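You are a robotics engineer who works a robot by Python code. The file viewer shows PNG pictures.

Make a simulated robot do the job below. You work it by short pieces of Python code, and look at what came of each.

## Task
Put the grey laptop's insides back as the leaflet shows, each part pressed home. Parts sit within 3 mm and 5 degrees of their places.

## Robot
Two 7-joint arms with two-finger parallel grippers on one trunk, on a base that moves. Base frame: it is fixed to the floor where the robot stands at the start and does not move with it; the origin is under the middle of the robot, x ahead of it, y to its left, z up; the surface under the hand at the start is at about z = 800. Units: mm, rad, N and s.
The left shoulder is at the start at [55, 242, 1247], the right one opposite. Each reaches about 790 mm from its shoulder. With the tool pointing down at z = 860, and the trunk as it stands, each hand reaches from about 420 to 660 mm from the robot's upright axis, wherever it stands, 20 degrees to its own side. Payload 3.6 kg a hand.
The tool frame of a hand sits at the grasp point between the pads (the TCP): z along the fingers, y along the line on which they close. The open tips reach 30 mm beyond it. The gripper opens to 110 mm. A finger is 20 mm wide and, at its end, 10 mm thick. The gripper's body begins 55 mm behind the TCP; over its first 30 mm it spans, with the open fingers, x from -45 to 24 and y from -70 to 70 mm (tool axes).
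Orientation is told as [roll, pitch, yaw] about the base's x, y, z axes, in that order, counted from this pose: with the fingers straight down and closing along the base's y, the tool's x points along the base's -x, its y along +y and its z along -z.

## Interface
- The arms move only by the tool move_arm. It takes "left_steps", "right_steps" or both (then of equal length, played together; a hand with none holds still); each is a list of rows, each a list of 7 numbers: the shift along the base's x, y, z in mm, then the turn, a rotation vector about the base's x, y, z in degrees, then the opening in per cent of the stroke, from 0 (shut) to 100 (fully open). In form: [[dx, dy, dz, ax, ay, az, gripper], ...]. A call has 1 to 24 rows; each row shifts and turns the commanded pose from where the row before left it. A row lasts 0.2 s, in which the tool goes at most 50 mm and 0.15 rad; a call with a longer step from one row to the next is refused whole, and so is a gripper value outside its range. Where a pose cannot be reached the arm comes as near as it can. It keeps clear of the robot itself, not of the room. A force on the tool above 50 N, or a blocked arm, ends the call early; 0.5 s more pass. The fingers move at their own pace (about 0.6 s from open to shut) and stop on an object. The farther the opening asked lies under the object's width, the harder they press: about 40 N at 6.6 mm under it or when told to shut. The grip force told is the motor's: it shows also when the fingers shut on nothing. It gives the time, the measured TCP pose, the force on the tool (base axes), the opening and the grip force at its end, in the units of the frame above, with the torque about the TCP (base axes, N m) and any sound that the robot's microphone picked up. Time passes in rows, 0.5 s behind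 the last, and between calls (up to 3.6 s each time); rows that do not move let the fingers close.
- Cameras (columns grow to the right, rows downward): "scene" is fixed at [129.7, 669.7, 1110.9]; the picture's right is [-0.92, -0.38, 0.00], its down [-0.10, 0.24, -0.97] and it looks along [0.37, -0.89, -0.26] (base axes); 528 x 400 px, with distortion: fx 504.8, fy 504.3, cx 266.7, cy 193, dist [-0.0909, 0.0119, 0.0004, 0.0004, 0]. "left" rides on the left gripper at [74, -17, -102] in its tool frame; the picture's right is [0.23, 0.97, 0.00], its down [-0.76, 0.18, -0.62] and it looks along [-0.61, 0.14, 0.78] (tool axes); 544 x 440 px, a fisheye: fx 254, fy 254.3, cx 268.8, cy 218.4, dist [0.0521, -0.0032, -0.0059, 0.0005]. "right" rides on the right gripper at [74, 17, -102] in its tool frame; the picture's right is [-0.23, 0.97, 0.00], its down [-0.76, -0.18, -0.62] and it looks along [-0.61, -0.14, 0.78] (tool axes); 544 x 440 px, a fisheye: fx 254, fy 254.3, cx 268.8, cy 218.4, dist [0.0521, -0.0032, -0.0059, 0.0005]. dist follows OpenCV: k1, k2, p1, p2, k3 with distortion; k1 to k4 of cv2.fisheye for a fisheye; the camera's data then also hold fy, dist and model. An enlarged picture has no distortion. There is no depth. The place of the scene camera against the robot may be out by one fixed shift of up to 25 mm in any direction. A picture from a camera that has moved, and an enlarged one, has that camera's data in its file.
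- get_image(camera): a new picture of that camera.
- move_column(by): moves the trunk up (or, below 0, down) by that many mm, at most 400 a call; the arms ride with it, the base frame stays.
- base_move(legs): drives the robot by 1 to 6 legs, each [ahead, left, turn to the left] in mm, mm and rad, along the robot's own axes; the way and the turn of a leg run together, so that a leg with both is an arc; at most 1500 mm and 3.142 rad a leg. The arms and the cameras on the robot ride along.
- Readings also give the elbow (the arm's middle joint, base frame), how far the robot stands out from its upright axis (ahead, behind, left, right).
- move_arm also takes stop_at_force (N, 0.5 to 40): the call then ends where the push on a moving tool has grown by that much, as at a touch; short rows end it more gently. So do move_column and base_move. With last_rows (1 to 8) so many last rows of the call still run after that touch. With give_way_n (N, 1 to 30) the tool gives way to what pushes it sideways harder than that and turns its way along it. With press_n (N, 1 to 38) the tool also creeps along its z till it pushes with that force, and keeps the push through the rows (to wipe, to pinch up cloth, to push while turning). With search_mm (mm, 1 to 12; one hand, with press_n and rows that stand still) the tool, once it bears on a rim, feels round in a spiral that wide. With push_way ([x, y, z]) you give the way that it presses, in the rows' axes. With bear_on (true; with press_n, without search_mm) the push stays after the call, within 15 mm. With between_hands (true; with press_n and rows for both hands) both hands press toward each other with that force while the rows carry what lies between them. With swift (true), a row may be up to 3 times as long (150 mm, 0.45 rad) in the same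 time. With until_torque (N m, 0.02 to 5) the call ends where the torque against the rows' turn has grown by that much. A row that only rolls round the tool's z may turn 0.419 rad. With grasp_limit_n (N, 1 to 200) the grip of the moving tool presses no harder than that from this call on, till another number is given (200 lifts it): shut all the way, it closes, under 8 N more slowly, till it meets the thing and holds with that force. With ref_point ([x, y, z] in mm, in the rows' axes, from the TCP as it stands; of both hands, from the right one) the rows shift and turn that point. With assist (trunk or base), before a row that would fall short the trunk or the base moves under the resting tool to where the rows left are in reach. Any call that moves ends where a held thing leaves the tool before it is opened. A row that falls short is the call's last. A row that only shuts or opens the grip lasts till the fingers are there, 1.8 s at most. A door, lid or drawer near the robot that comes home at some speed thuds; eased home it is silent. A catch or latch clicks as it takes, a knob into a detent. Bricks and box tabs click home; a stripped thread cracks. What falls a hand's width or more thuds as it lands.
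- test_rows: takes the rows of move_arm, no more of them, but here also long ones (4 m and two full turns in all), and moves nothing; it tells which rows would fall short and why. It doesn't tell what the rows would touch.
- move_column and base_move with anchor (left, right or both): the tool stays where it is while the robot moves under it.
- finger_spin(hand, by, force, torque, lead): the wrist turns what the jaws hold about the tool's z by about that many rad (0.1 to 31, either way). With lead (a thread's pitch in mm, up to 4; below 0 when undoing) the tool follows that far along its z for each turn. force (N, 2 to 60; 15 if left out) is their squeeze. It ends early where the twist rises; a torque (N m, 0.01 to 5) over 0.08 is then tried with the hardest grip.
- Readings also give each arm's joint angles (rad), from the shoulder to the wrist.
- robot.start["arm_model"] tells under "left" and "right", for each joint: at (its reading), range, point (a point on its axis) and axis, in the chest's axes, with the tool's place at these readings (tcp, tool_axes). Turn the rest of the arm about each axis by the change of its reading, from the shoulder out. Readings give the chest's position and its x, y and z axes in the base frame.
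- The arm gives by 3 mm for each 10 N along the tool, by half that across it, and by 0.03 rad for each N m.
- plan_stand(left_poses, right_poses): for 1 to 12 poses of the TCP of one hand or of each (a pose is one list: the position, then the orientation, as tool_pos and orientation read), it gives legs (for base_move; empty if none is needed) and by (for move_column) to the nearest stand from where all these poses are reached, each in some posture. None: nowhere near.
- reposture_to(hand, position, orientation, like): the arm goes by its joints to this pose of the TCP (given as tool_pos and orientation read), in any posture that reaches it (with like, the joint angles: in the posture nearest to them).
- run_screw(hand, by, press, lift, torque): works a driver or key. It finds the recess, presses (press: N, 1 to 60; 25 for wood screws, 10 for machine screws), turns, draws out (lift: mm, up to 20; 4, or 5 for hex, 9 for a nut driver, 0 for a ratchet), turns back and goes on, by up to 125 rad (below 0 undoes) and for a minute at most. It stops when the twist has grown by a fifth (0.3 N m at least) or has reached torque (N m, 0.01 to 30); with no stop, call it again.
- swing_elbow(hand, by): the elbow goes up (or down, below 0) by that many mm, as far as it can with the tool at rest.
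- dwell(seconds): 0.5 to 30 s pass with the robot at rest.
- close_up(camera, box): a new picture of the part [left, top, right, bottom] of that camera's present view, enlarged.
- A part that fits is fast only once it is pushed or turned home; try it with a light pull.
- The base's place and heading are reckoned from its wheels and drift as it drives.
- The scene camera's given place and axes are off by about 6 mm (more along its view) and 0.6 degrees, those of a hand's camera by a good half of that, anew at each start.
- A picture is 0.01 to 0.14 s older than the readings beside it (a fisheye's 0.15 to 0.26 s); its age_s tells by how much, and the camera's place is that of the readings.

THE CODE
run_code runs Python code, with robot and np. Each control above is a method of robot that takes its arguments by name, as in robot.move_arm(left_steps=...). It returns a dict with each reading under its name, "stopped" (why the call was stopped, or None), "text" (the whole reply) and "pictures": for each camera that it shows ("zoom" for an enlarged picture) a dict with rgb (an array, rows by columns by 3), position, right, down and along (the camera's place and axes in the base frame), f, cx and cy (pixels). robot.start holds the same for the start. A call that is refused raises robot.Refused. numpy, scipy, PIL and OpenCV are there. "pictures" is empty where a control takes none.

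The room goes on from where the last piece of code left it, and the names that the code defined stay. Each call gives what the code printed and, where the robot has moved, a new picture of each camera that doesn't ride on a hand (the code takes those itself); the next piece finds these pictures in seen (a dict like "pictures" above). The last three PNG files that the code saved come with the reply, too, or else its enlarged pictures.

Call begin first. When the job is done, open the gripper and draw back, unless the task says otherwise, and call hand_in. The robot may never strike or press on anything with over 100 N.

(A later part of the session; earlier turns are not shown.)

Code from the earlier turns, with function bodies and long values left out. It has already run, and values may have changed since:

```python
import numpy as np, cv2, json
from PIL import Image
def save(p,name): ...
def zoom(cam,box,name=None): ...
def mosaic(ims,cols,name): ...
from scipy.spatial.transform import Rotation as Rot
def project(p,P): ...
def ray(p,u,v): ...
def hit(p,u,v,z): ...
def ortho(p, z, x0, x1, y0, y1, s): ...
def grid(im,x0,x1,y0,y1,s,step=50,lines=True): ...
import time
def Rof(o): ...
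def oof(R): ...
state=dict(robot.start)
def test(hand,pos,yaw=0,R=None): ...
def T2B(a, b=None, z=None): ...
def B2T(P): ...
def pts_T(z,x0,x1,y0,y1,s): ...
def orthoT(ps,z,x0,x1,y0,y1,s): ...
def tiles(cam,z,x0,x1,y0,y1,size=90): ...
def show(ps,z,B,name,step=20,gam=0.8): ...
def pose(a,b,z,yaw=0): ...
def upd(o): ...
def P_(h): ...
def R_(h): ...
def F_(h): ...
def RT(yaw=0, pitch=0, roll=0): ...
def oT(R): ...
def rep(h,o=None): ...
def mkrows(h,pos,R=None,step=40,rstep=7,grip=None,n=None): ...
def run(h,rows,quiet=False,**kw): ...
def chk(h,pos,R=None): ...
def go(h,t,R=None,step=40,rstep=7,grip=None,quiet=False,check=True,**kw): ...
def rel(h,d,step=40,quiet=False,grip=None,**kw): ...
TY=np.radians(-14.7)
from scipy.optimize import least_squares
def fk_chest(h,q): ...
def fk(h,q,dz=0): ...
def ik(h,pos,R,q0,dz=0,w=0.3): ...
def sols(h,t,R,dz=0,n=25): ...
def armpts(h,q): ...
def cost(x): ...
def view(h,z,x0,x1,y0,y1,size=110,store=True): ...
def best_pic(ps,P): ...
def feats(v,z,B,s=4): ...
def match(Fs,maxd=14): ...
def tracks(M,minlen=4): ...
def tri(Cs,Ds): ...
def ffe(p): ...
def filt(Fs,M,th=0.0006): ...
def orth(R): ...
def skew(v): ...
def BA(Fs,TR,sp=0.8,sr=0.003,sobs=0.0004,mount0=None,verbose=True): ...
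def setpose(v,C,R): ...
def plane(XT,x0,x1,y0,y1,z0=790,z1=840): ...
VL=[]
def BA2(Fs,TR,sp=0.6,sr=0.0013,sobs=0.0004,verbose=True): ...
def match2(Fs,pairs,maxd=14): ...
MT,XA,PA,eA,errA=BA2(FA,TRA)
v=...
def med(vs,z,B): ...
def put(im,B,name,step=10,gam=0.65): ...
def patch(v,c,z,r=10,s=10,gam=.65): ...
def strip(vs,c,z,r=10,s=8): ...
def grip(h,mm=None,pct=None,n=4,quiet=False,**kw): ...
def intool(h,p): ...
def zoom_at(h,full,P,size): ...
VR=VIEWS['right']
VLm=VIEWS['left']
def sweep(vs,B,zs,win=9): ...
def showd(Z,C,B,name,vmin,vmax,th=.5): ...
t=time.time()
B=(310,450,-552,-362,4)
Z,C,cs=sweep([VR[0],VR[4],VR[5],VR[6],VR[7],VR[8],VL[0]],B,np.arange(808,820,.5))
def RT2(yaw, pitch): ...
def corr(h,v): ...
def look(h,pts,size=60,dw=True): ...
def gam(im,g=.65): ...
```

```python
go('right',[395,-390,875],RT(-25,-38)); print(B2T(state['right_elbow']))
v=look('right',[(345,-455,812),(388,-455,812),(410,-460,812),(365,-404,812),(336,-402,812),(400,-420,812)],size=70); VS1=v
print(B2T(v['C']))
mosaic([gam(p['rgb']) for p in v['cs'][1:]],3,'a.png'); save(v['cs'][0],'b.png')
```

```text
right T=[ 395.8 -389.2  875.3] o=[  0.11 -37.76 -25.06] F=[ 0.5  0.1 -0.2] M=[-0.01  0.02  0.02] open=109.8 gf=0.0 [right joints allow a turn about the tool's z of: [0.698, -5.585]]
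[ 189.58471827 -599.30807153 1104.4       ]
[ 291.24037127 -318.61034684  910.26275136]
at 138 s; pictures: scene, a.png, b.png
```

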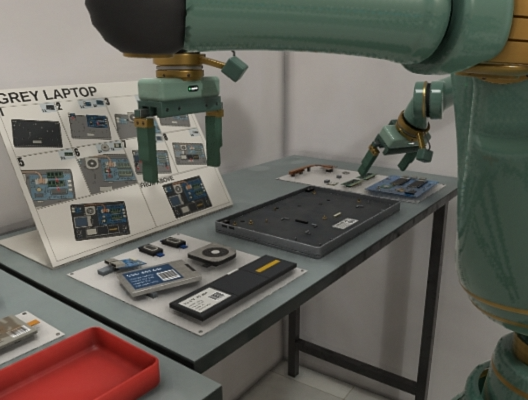

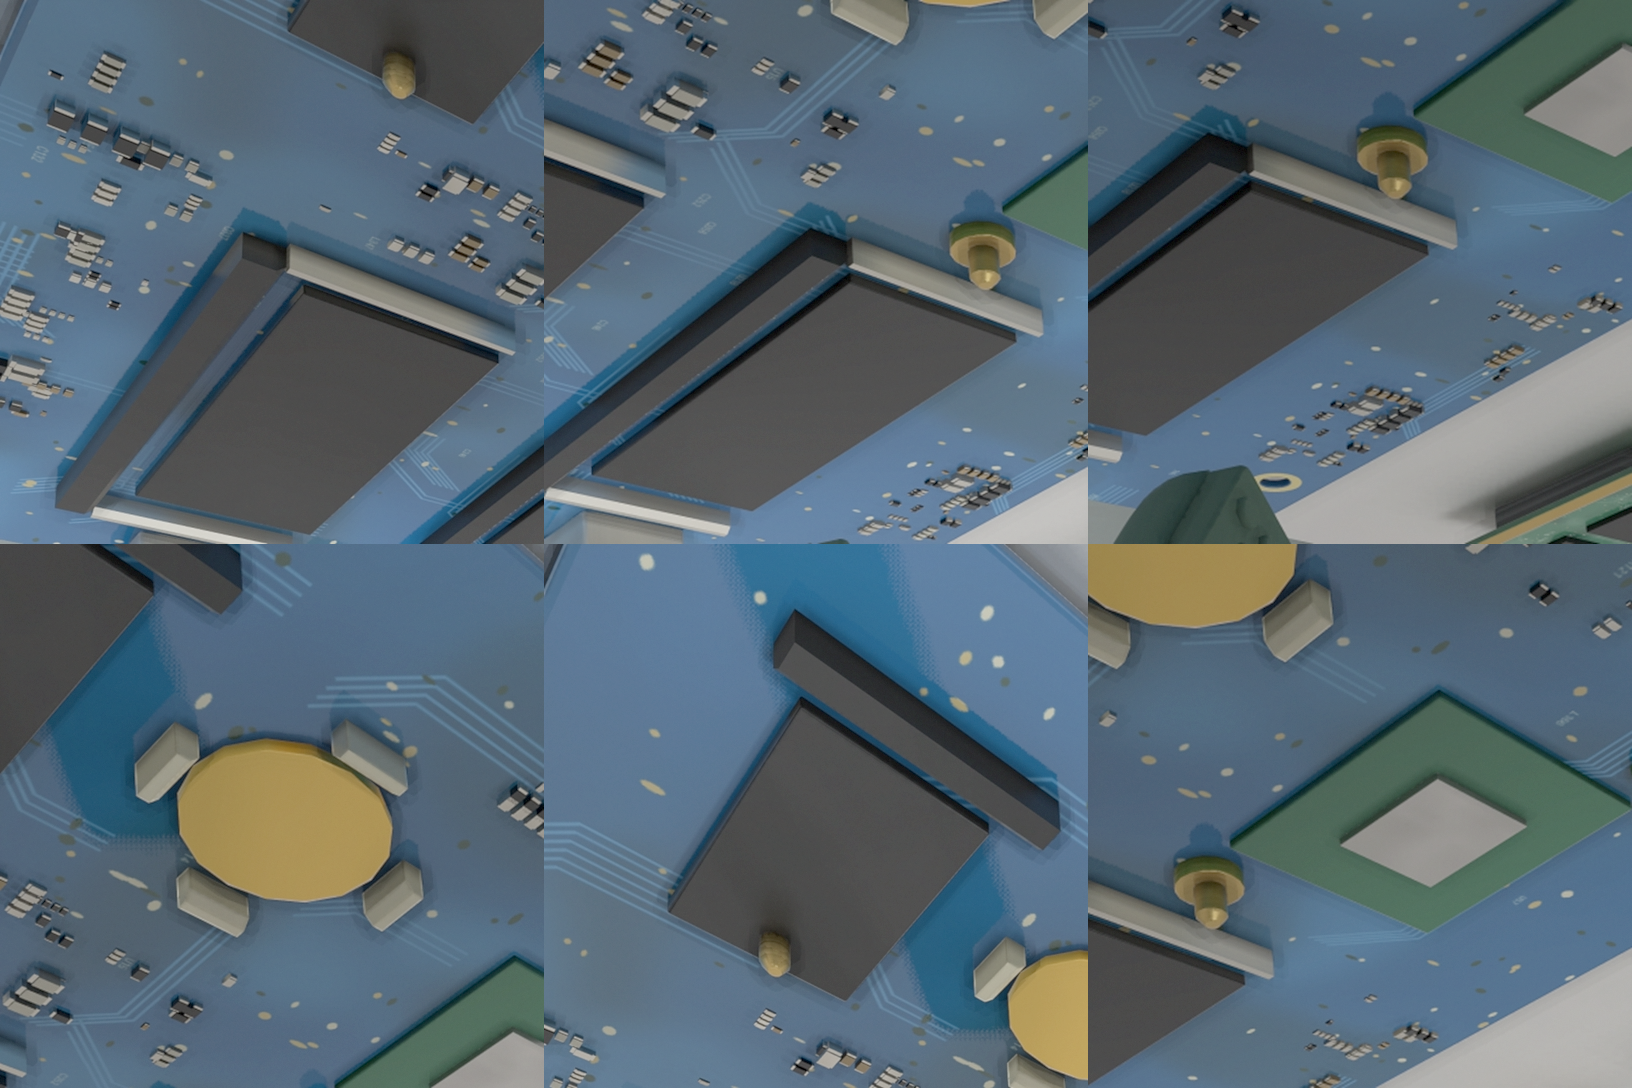

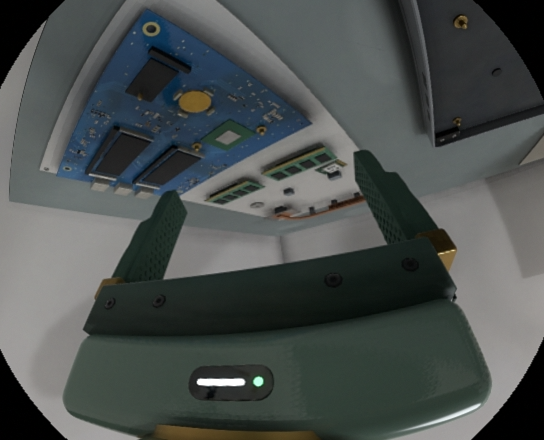

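```python
RBT=Rot.from_euler('z',-TY).as_matrix()
def H(R=np.eye(3),t=(0,0,0)):
    M=np.eye(4); M[:3,:3]=R; M[:3,3]=t; return M
inv=np.linalg.inv
def ap(M,P): return np.asarray(P,float)@M[:3,:3].T+M[:3,3]
def camM(p): return H(orth(np.array([p['right'],p['down'],p['along']]).T),p['position'])
def withcam(ps,M):
    out=[]
    for p in ps:
        q=dict(p); q['position']=M[:3,3].copy(); q['right'],q['down'],q['along']=M[:3,0].copy(),M[:3,1].copy(),M[:3,2].copy(); out.append(q)
    return out
def camT(v): return v['M'] if 'M' in v else H(RBT)@camM(v['cs'][0])
def picsT(v,Mobj=None): return withcam(v['ps'],camT(v) if Mobj is None else inv(Mobj)@camT(v))
def samp(ps,P,fish=True):
    out=np.zeros(P.shape[:2]+(3,),np.uint8); done=np.zeros(P.shape[:2],bool)
    c=P[P.shape[0]//2,P.shape[1]//2]; K=P[::max(1,P.shape[0]//8),::max(1,P.shape[1]//8)].reshape(-1,3); cand=[]
    for p in ps:
        if p.get('model')=='fisheye' and not fish: continue
        h,w=p['rgb'].shape[:2]; q=project(p,K); m=np.minimum(np.minimum(q[:,0],w-1-q[:,0]),np.minimum(q[:,1],h-1-q[:,1]))
        if (m>-30).any(): cand.append((-1 if p.get('model')=='fisheye' else (m>0).mean()+p['f']*1e-5,p))
    for sc,p in sorted(cand,key=lambda a:-a[0]):
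        h,w=p['rgb'].shape[:2]; uv=project(p,P).astype(np.float32)
        ok=(uv[...,0]>=0)&(uv[...,0]<=w-1)&(uv[...,1]>=0)&(uv[...,1]<=h-1)&~done
        if ok.any(): out[ok]=np.maximum(cv2.remap(p['rgb'],uv[...,0],uv[...,1],cv2.INTER_CUBIC,borderMode=cv2.BORDER_REPLICATE)[ok],1); done|=ok
        if done.all(): break
    return out
def om(ps,z,x0,x1,y0,y1,s,fish=True):
    xs=x1-(np.arange(int(round((x1-x0)*s)))+0.5)/s; ys=y1-(np.arange(int(round((y1-y0)*s)))+0.5)/s
    X,Y=np.meshgrid(xs,ys,indexing='ij'); return samp(ps,np.stack([X,Y,np.full_like(X,z)],-1),fish)
def opatch(ps,c,r,s=6,fish=False): return om(ps,c[2],c[0]-r,c[0]+r,c[1]-r,c[1]+r,s,fish)
def hp(im):
    g=np.log(im.astype(np.float32).mean(-1)+10); return cv2.GaussianBlur(g,(0,0),.9)-cv2.GaussianBlur(g,(0,0),5)
def ncc(ps,lm,srch=3,s=6):
    im=opatch(ps,lm['P'],lm['r']+srch,s); 
    n=int(srch*s)
    if (im[n:-n,n:-n].max(-1)==0).mean()>0.02: return None
    bad=im.max(-1)==0
    if bad.any(): im=cv2.inpaint(im,bad.astype(np.uint8),2,cv2.INPAINT_NS)
    c=cv2.matchTemplate(hp(im),lm['t'],cv2.TM_CCOEFF_NORMED); i,j=np.unravel_index(c.argmax(),c.shape)
    if i in(0,c.shape[0]-1) or j in(0,c.shape[1]-1): return None
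    di=.5*(c[i-1,j]-c[i+1,j])/(c[i-1,j]-2*c[i,j]+c[i+1,j]); dj=.5*(c[i,j-1]-c[i,j+1])/(c[i,j-1]-2*c[i,j]+c[i,j+1])
    return lm['P']+[-(i+di-n)/s,-(j+dj-n)/s,0],c[i,j]
def mklm(ps,P,r=4,s=6):
    im=opatch(ps,P,r+2,s)
    if (im.max(-1)==0).any(): return None
    return dict(P=np.array(P,float),r=r,t=hp(im)[2*s:-2*s,2*s:-2*s].copy())
def refine_lm(pss,P,r=4,minv=3,th=.65):
    # template from the most overhead view, matched in the others, triangulated
    P=np.array(P,float)
    order=np.argsort([np.hypot(*(P-ps[0]['position'])[:2])/(ps[0]['position'][2]-P[2]) for ps in pss])
    for k in order[:3]:
        Q=P.copy(); ok=False
        for it in range(2):
            lm=mklm(pss[k],Q,r)
            if lm is None: break
            C=[pss[k][0]['position']]; D=[Q-C[0]]
            for j,ps in enumerate(pss):
                if j==k: continue
                m=ncc(ps,lm,2)
                if m and m[1]>th: C.append(ps[0]['position']); D.append(m[0]-C[-1])
            if len(C)<minv: ok=False; break
            C=np.array(C); D=np.array(D); D/=np.linalg.norm(D,axis=1)[:,None]; X=tri(C,D)
            e=np.linalg.norm(np.cross(X-C,D),axis=1); kk=e<max(0.15,np.median(e)*2)
            if kk.sum()<minv: ok=False; break
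            X=tri(C[kk],D[kk]); Q=X; ok=np.median(e)<.2
        if ok:
            lm=mklm(pss[k],Q,r)
            if lm: lm['e']=np.median(e); lm['n']=kk.sum(); return lm
    return None
def autolm(pss,ref,z,B,n=40,r=4,dist=9,q=0.03,zt=2.5):
    im=om(ref,z,*B,4); g=cv2.GaussianBlur(np.log(im.astype(np.float32).mean(-1)+10),(0,0),1)
    mask=cv2.erode((im.max(-1)>0).astype(np.uint8),np.ones((15,15)))
    c=cv2.goodFeaturesToTrack(g,n,q,dist*4,mask=mask,blockSize=13)[:,0]
    out=[refine_lm(pss,(B[1]-(v+.5)/4,B[3]-(u+.5)/4,z),r) for u,v in c]
    return [o for o in out if o and abs(o['P'][2]-z)<zt]
def fitrel(v,lms,Mobj,sp=1.,sr=0.002,ctr=None,srch=3,th=.6,verbose=True,iters=2):
    # returns the object's pose, given the camera's; prior about ctr (object frame; default camera centre)
    M=Mobj.copy(); Mc=camT(v)
    c=ap(inv(Mobj),Mc[:3,3]) if ctr is None else np.array(ctr,float)
    D=lambda x:H(np.eye(3),c+x[:3])@H(Rot.from_rotvec(x[3:]).as_matrix())@H(np.eye(3),-c)
    x=np.zeros(6); sg=np.r_[np.ones(3)*sp,np.ones(3)*sr]
    for it in range(iters):
        ps=picsT(v,M); X=[];d=[]
        for lm in lms:
            m=ncc(ps,lm,srch if it==0 else 1.5)
            if m and m[1]>th: X.append(lm['P']); d.append(ap(M,m[0])-Mc[:3,3])
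        if len(X)<1:
            if verbose: print('  no landmarks')
            return None
        X=np.array(X); d=np.array(d); d/=np.linalg.norm(d,axis=1)[:,None]
        res=lambda x:np.cross(ap(Mobj@D(x),X)-Mc[:3,3],d)
        w=np.ones(len(X))
        for sc in (2,1,.5,.25,.15):
            s=least_squares(lambda x:np.r_[(res(x)*w[:,None]).ravel()/.08,x/sg],x,x_scale=[1,1,1,.01,.01,.01]); x=s.x
            e=np.linalg.norm(res(x),axis=1); w=1/(1+(e/sc)**2)
        M=Mobj@D(x)
    if verbose: print('  fit n=%d/%d med=%.2f dx='%((e<.25).sum(),len(X),np.median(e)),np.round(x[:3],2),'drot(deg)',np.round(np.degrees(x[3:]),2))
    v['last']=(X,e)
    return M
def loc(v,lms,sp=1.,sr=.002,**k):
    M=fitrel(v,lms,np.eye(4),sp,sr,**k)
    if M is not None: v['M']=inv(M)@camT(v)
    return M is not None
PSR=[picsT(v) for v in VR+VL[:2]]; PSL=[picsT(v) for v in VLm]; PSA=[picsT(v) for v in VL]
t=time.time()
LM={}
LM['mb']=autolm(PSR,PSR[6],811,(318,440,-535,-374),n=70,dist=10,zt=1.3); print(len(LM['mb']),time.time()-t)
print(np.round(np.percentile([l['P'][2] for l in LM['mb']],[5,25,50,75,95]),2),np.median([l['e'] for l in LM['mb']]))
loc(VS1,LM['mb'])
```

```text
49 10.175945281982422
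[811.11 811.17 811.4  811.7  812.  ] 0.0224705014867057
  fit n=18/21 med=0.07 dx= [-0.65 -0.02 -0.48] drot(deg) [ 0.06  0.14 -0.01]
at 138 s; pictures: none, as the robot has not moved
```

```python
from scipy.ndimage import map_coordinates
def circ(ps,c,r,dr=.9,sign=0,ch=None,minfrac=.4):
    s=12; R_=r+dr+1.5; c=np.array(c,float); c0=c.copy(); im=opatch(ps,c,R_,s,fish=False).astype(np.float32)
    if (im.max(-1)==0).mean()>.3: return None
    g=np.log(im+10); g=cv2.GaussianBlur(g,(0,0),1.0); g=g.mean(-1) if ch is None else g@np.array(ch,np.float32)
    a=np.linspace(0,2*np.pi,72,endpoint=False)
    for it in range(3):
        d=dr if it==0 else dr*.6
        rr=np.arange(r-d,r+d,.04)
        X=c[0]+np.outer(np.cos(a),rr); Y=c[1]+np.outer(np.sin(a),rr)
        pr=map_coordinates(g,[(c0[0]+R_-X)*s-.5,(c0[1]+R_-Y)*s-.5],order=1,mode='nearest'); gr=np.gradient(pr,axis=1)
        gr=abs(gr) if sign==0 else gr*sign; k=gr.argmax(1); px=X[np.arange(72),k]; py=Y[np.arange(72),k]
        q=least_squares(lambda p:np.hypot(px-p[0],py-p[1])-p[2],[c[0],c[1],r],loss='cauchy',f_scale=.08); c[:2]=q.x[:2]; r=q.x[2]
    fr=(abs(q.fun)<.15).mean()
    return (c,r,fr) if fr>minfrac else None
def circ3(pss,c,r,name='',maxs=.75,**k):
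    c=np.array(c,float)
    for it in range(2):
        C=[];D=[];rs=[];pts=[]
        for ps in pss:
            p=ps[0]['position']
            if np.hypot(*(c-p)[:2])/(p[2]-c[2])>maxs: continue
            m=circ(ps,c,r,**k)
            if m: C.append(p); D.append((m[0]-p)/np.linalg.norm(m[0]-p)); rs.append(m[1])
        if len(C)<2: print(name,'too few'); return c
        C=np.array(C);D=np.array(D); X=tri(C,D); e=np.linalg.norm(np.cross(X-C,D),axis=1); kk=e<max(.1,2*np.median(e)); c=tri(C[kk],D[kk])
    print(name,np.round(c,2),'dia %.2f n=%d e=%.2f'%(2*np.median(rs),kk.sum(),np.median(e))); return c
YB=(1,.5,-1.5)
FE={}
for n,c in dict(h1=(320.2,-381,811.15),h2=(438.3,-519.3,811.15),h3=(326.6,-524.6,811.15)).items(): FE['mb_'+n]=circ3(PSR,c,3.6,n,sign=-1,ch=YB)
for n,c in dict(p1=(396.8,-117.3,812.6),p2=(510.1,-261,812.6),p3=(397.6,-261.9,812.6),q1=(510.6,13,812.6),q2=(490.6,-9.4,812.6)).items(): FE[n]=circ3(PSA,c,4,n,sign=-1,ch=YB)
for n,c in dict(s1=(416,-396.6,813.2),s2=(395.8,-439.6,813.2)).items(): FE['mb_'+n]=circ3(PSR,c,3.4,n,sign=-1,ch=YB)
FE['mb_coin']=circ3(PSR,(365,-405,812.3),8.9,'coin',sign=-1,ch=YB)
def rigid2(A,Bp):
    A=np.array(A);Bp=np.array(Bp); a=A-A.mean(0); b=Bp-Bp.mean(0)
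    th=np.arctan2((a[:,0]*b[:,1]-a[:,1]*b[:,0]).sum(),(a[:,0]*b[:,0]+a[:,1]*b[:,1]).sum())
    R=Rot.from_euler('z',th).as_matrix(); M=H(R,Bp.mean(0)-R@A.mean(0)); print('yaw %.2f'%np.degrees(th),'res',np.round((ap(M,A)-Bp)[:,:2],2).tolist()); return M
Mmb=rigid2([FE['mb_h%d'%i] for i in(1,2,3)],[FE['p%d'%i] for i in(1,2,3)])
```

```text
h1 [ 319.58 -380.14  811.35] dia 7.60 n=6 e=0.02
h2 [ 438.42 -518.6   811.23] dia 7.50 n=7 e=0.01
h3 [ 326.43 -523.91  811.3 ] dia 7.57 n=4 e=0.04
p1 [ 396.89 -117.42  812.94] dia 8.49 n=7 e=0.04
p2 [ 509.93 -260.98  813.05] dia 8.73 n=4 e=0.03
p3 [ 397.73 -261.68  812.95] dia 8.66 n=5 e=0.09
q1 [510.42  12.63 812.72] dia 8.74 n=5 e=0.03
q2 [490.49  -9.56 812.77] dia 8.68 n=6 e=0.05
s1 [ 415.49 -395.54  812.59] dia 7.09 n=9 e=0.03
s2 [ 395.49 -438.59  812.49] dia 7.10 n=9 e=0.02
coin [ 364.79 -403.93  812.12] dia 18.09 n=8 e=0.03
yaw -2.40 res [[0.04, -0.19], [-0.06, 0.05], [0.02, 0.14]]
at 138 s; pictures: none, as the robot has not moved
```

```python
def elev(ps,a,b,z0,z1,s=25,g=.6):
    a=np.array(a,float);b=np.array(b,float); L=np.linalg.norm(b-a); u=(np.arange(int(L*s))+.5)/s/L; zs=z1-(np.arange(int((z1-z0)*s))+.5)/s
    P=np.zeros((len(zs),len(u),3)); P[...,:2]=a+u[:,None]*(b-a); P[...,2]=zs[:,None]
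    im=gam(samp(ps,P),g).copy()
    for z in np.arange(np.ceil(z0),z1):
        r=int(round((z1-z)*s-.5))
        for c in range(0,im.shape[1],60): cv2.line(im,(c,r),(c+6,r),(255,255,0),1)
        cv2.putText(im,'%d'%z,(8,r+4),0,.35,(255,0,0),1)
    return im
# board-aligned coordinates: laptop xy, stand z
Mb=Mmb.copy(); Mb[2,3]=0; Mb=H(np.eye(3),FE['p1']*[1,1,0])@H(Rot.from_euler('z',-.3,degrees=True).as_matrix())@H(np.eye(3),-FE['p1']*[1,1,0])@Mb
PB=[picsT(v,inv(Mb)) for v in VR]
B=(385,520,-285,-105,7)
ims=np.array([om(PB[i],812.3,*B,fish=False) for i in (0,4,6,8,5)]).astype(np.float32); ims[ims.max(-1)==0]=np.nan
put(np.nan_to_num(np.nanmedian(ims,0)).astype(np.uint8),B,'a.png',5,.7)
```

```text
at 138 s; pictures: a.png
```

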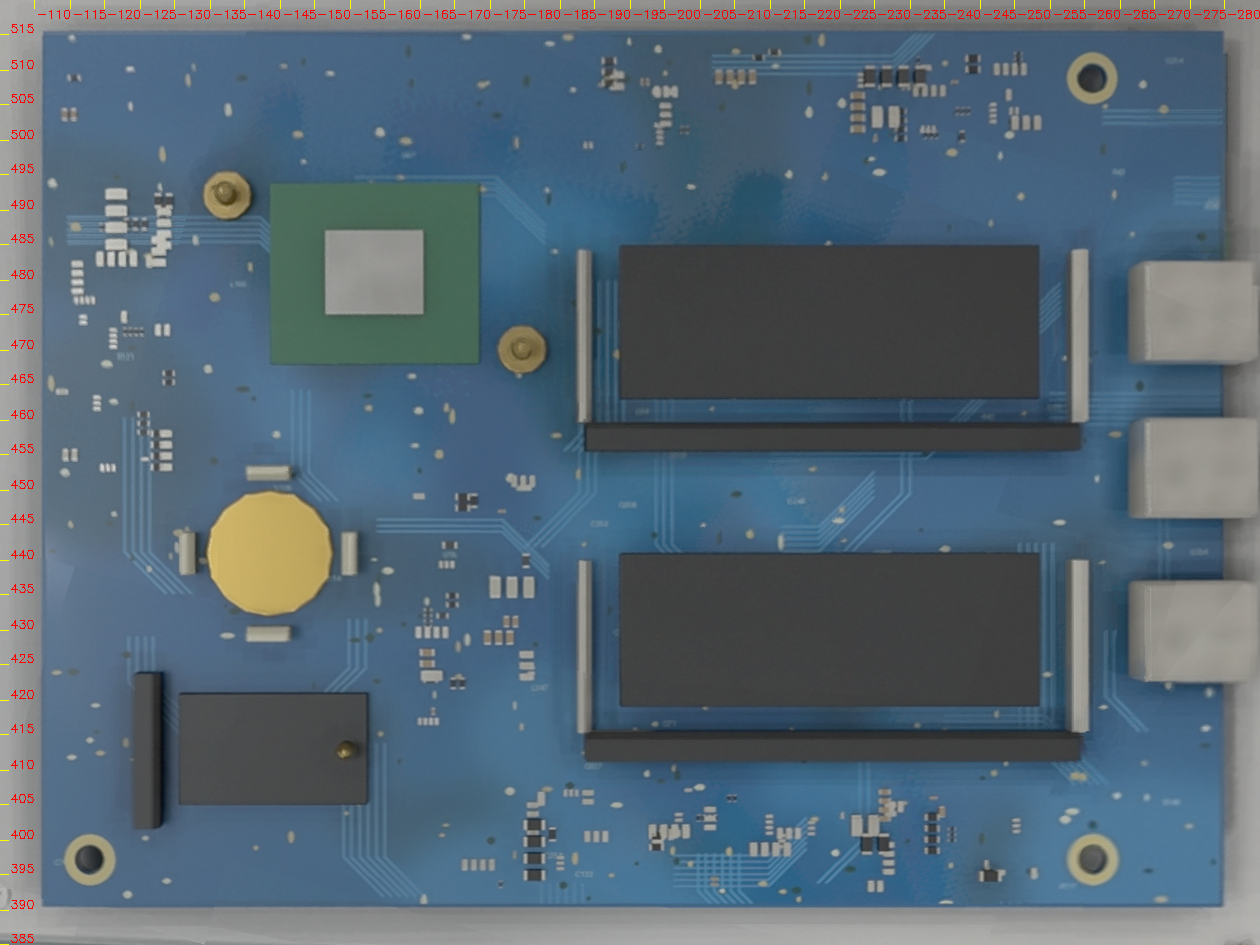

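```python
VS1b=look('right',[(320,-375,811),(400,-369,811),(345,-455,812),(388,-455,812),(410,-460,812),(365,-404,812),(336,-402,812),(477,-400,810),(535,-392,804),(567,-517,804),(620,-510,812),(660,-420,815)],size=60); VS1b['M']=VS1['M']
ps=picsT(VS1b,inv(Mb))
ims=[elev(ps,(390.4,-108),(390.4,-133),800,818),elev(ps,(419,-188),(419,-213),808,818),elev(ps,(411.3,-185),(411.3,-210),808,818),
     elev(ps,(490,-193.6),(465,-193.6),808,818),elev(ps,(470,-187.4),(445,-187.4),808,818),elev(ps,(405,-125),(405,-150),808,818),
     elev(ps,(426,-124),(400,-124),808,818),elev(ps,(428.5,-131),(428.5,-156),808,818)]
mosaic(ims[1:],2,'a.png'); Image.fromarray(ims[0]).save('b.png')
mosaic([gam(p['rgb'][::-1,::-1]) for p in VS1b['ps'][8:]],3,'c.png')
```

```text
at 139 s; pictures: scene, a.png, b.png, c.png
```

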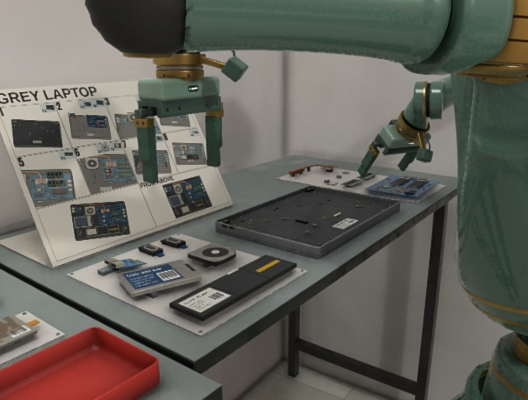

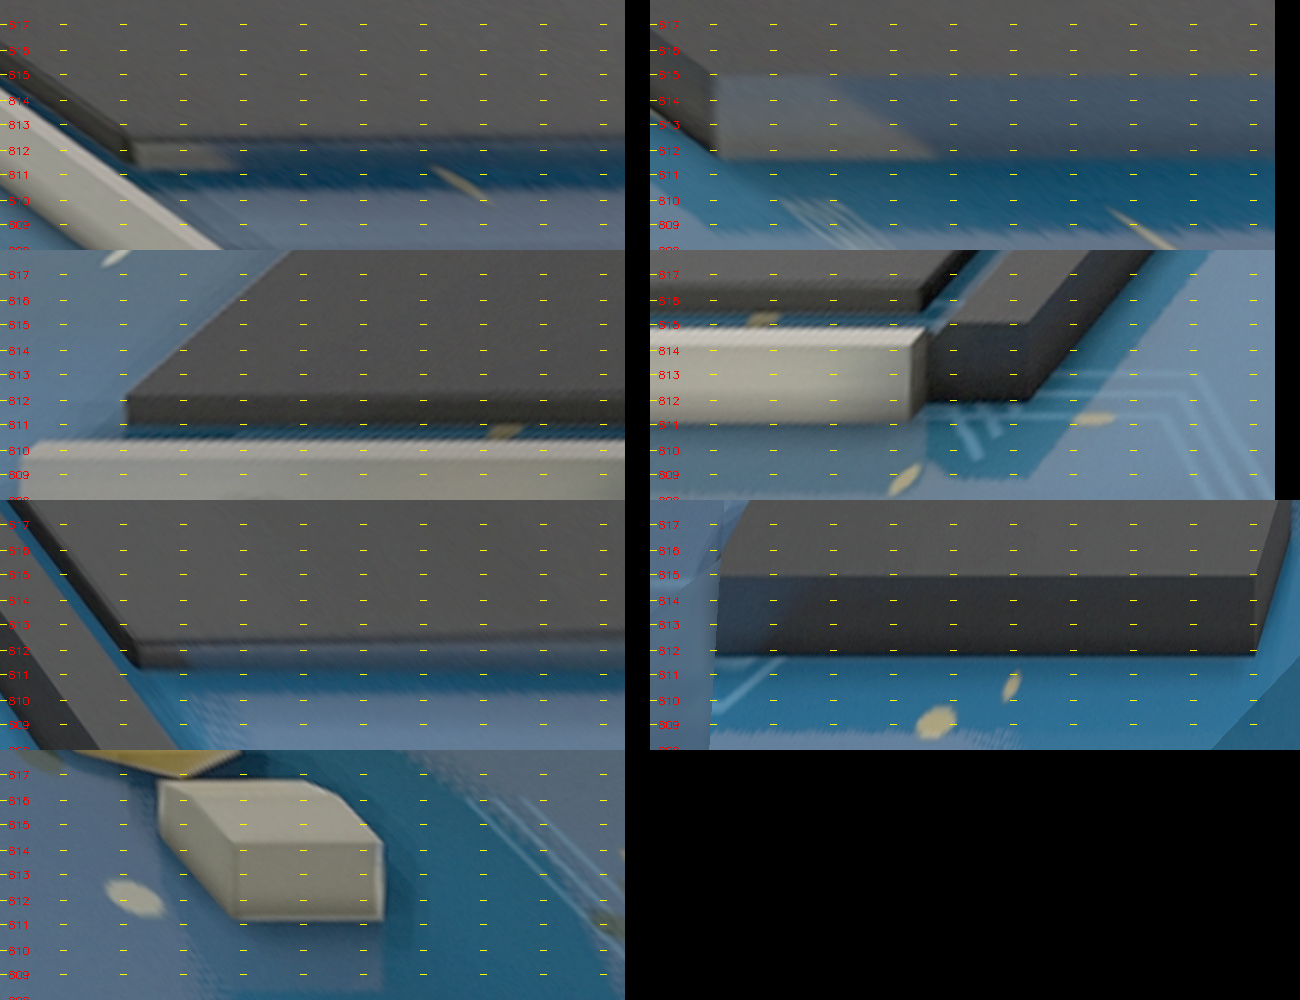

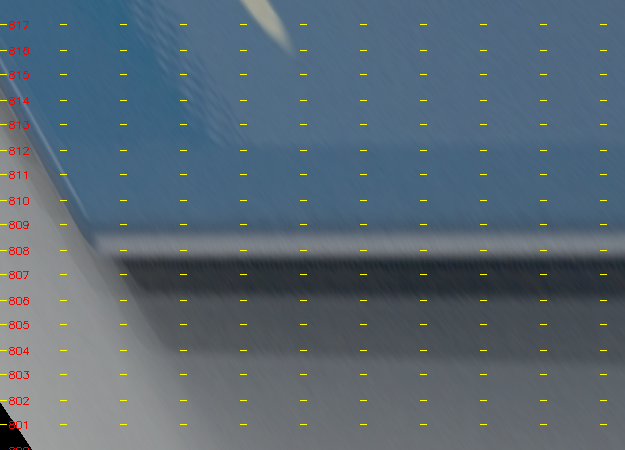

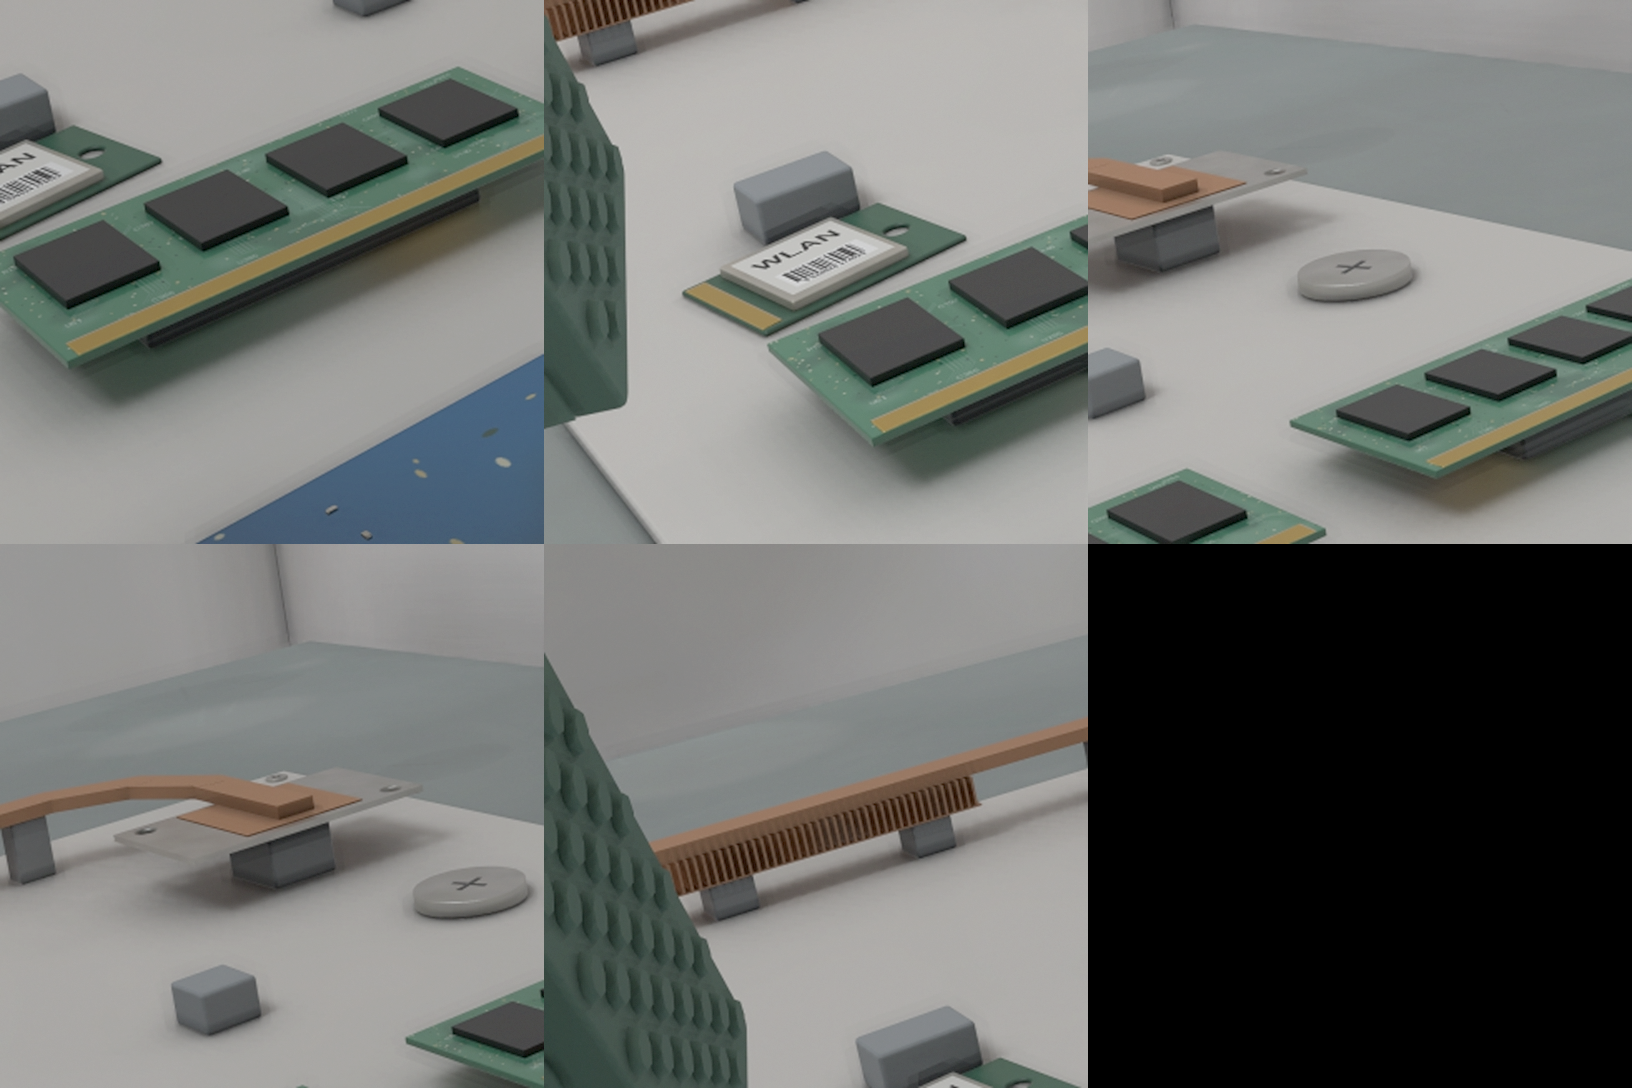

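```python
go('right',[430,-420,960],RT(0))
t=time.time()
def lms_at(pss,pts,**k):
    out=[]
    for p in pts:
        l=refine_lm(pss,p[:3],p[3] if len(p)>3 else 4,**k); print(p[:3],None if l is None else (np.round(l['P'],2),l['n'],round(l['e'],2)))
        if l: out.append(l)
    return out
pts=[(396.9,-117.4,812.8,6),(510,-261,812.8,6),(397.7,-261.8,812.8,6),(510.4,12.7,812.8,6),(490.5,-9.5,812.8,6),
 (510.4,-9.5,812.8,6),(490.3,27.7,812.8,6),(509,-116.6,812.8,6),(481,-158,812.8,6),(453.3,-195.3,812.8,6),(455.5,-231.3,812.8,6),
 (383.4,-133,815,4),(383.4,-155,815,4),(455.5,-66,815,4),(383,-66.5,815,4),(378,-22.5,815,4),(378.5,-225,815,4),(454.5,35.5,815,4),(382,35.5,815,4),(318,-23,815,4),(319,-225,815,4),
 (528,33,819,3.5),(528,21,819,3.5),(529.5,-264,819,3.5),(529.5,-276,819,3.5),(431,-71,816,4),(406,-71,816,4),(373.9,14.5,817,3),(325.5,14.3,817,3),(375.4,-262,817,3),(327,-262.3,817,3),(471.5,-32.3,817,3),(504.3,-103.3,817,3)]
LM['lap']=lms_at(PSA,pts)
LM['label']=autolm(PSA,PSA[4],811.6,(336,366,-148,-83),n=14,dist=8,zt=.6); print(len(LM['label']),time.time()-t)
```

```text
right T=[ 430.2 -422.4  961.7] o=[0.11 0.06 0.32] F=[ 0.2 -0.6  0.4] M=[-0.04  0.03  0.02] open=109.8 gf=0.0 [right joints allow a turn about the tool's z of: [1.745, -4.887]]
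(396.9, -117.4, 812.8) (array([ 396.88, -117.44,  813.02]), np.int64(9), np.float64(0.03))
(510, -261, 812.8) (array([ 509.84, -261.05,  813.18]), np.int64(5), np.float64(0.02))
(397.7, -261.8, 812.8) (array([ 397.53, -261.8 ,  813.16]), np.int64(4), np.float64(0.08))
(510.4, 12.7, 812.8) (array([510.42,  12.74, 812.78]), np.int64(7), np.float64(0.04))
(490.5, -9.5, 812.8) (array([490.5 ,  -9.46, 812.93]), np.int64(8), np.float64(0.04))
(510.4, -9.5, 812.8) (array([510.62,  -9.34, 812.21]), np.int64(7), np.float64(0.05))
(490.3, 27.7, 812.8) (array([490.42,  27.8 , 812.49]), np.int64(6), np.float64(0.04))
(509, -116.6, 812.8) (array([ 509.19, -116.66,  812.43]), np.int64(6), np.float64(0.03))
(481, -158, 812.8) (array([ 481.13, -158.15,  812.43]), np.int64(6), np.float64(0.06))
(453.3, -195.3, 812.8) (array([ 453.37, -195.44,  813.  ]), np.int64(3), np.float64(0.08))
(455.5, -231.3, 812.8) (array([ 455.62, -231.35,  812.3 ]), np.int64(3), np.float64(0.02))
(383.4, -133, 815) (array([ 383.44, -132.98,  815.76]), np.int64(9), np.float64(0.08))
(383.4, -155, 815) (array([ 383.45, -154.98,  815.92]), np.int64(8), np.float64(0.06))
(455.5, -66, 815) (array([455.37, -65.97, 815.23]), np.int64(9), np.float64(0.05))
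(383, -66.5, 815) (array([383.02, -66.59, 815.22]), np.int64(9), np.float64(0.06))
(378, -22.5, 815) (array([378.04, -22.53, 815.1 ]), np.int64(6), np.float64(0.04))
(378.5, -225, 815) (array([ 378.48, -224.98,  815.49]), np.int64(7), np.float64(0.05))
(454.5, 35.5, 815) (array([454.55,  35.42, 814.54]), np.int64(3), np.float64(0.05))
(382, 35.5, 815) (array([382.05,  35.34, 815.28]), np.int64(5), np.float64(0.04))
(318, -23, 815) (array([318.13, -23.17, 815.22]), np.int64(5), np.float64(0.07))
(319, -225, 815) (array([ 318.76, -225.1 ,  815.22]), np.int64(3), np.float64(0.1))
(528, 33, 819) (array([528.46,  32.8 , 818.07]), np.int64(7), np.float64(0.02))
(528, 21, 819) (array([528.46,  20.75, 818.1 ]), np.int64(8), np.float64(0.04))
(529.5, -264, 819) (array([ 529.92, -263.91,  818.28]), np.int64(6), np.float64(0.04))
(529.5, -276, 819) (array([ 529.96, -275.94,  818.27]), np.int64(7), np.float64(0.06))
(431, -71, 816) (array([430.91, -70.97, 815.59]), np.int64(6), np.float64(0.1))
(406, -71, 816) (array([405.77, -70.88, 815.59]), np.int64(6), np.float64(0.13))
(373.9, 14.5, 817) (array([373.79,  14.74, 816.38]), np.int64(7), np.float64(0.08))
(325.5, 14.3, 817) (array([325.14,  14.55, 816.29]), np.int64(5), np.float64(0.06))
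(375.4, -262, 817) (array([ 375.33, -261.89,  816.69]), np.int64(5), np.float64(0.05))
(327, -262.3, 817) (array([ 326.8 , -262.33,  816.79]), np.int64(4), np.float64(0.05))
(471.5, -32.3, 817) (array([471.66, -32.33, 816.49]), np.int64(4), np.float64(0.04))
(504.3, -103.3, 817) (array([ 504.58, -103.41,  816.41]), np.int64(6), np.float64(0.06))
12 4.344286918640137
at 141 s; pictures: scene
```

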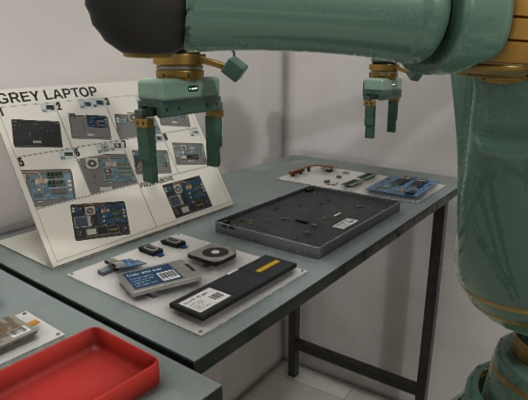

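```python
LM['shell']=LM['lap']+LM['label']
go('left',[450,200,930],RT(0,-20))
go('left',[430,200,880],RT(0,-38))
v=look('left',[(535,245,808,90),(530,175,806,70),(530,135,806,70),(420,150,812,90),(450,110,812,90),(410,250,815,90),(440,300,812,90),(380,200,812,90),(330,200,812,90)]); VS2=v
LM['ssd']=autolm(PSL,PSL[4],816.6,(420,500,232,312),n=25,dist=8,zt=.6)
LM['bat']=autolm(PSL,PSL[7],816.6,(318,385,105,318),n=35,dist=8,zt=.6)
print(len(LM['ssd']),len(LM['bat']))
loc(v,LM['ssd']+LM['bat'])
mosaic([gam(p['rgb'][::-1,::-1]) for p in v['ps'][1:]],3,'a.png')
ims=[elev(PSA[6],(533.6,-30),(533.6,-55),808,828),elev(PSA[2],(534,-130),(534,-155),808,828),elev(PSA[6],(420,-285.3),(395,-285.3),808,828),elev(PSA[2],(400,39.3),(425,39.3),808,828)]
mosaic(ims,2,'b.png')
B=(300,600,85,335,4); put(om(PSL[9],816.6,*B),B,'c.png',10,.8)
```

```text
left T=[448.6 199.  927.4] o=[ -0.   -20.    -0.03] F=[-0.1  0.8  0.1] M=[-0.01 -0.01  0.02] open=110.1 gf=0.0 [left joints allow a turn about the tool's z of: [4.538, -1.396]]
left T=[429.3 202.4 881.9] o=[  0.17 -37.87   0.03] F=[0.6 0.2 0. ] M=[-0.05 -0.02  0.03] open=110.1 gf=0.0 [left joints allow a turn about the tool's z of: [5.061, -1.396]]
23 13
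  fit n=17/17 med=0.04 dx= [-0.26 -0.8   0.95] drot(deg) [-0.01 -0.04  0.07]
at 144 s; pictures: scene, a.png, b.png, c.png
```

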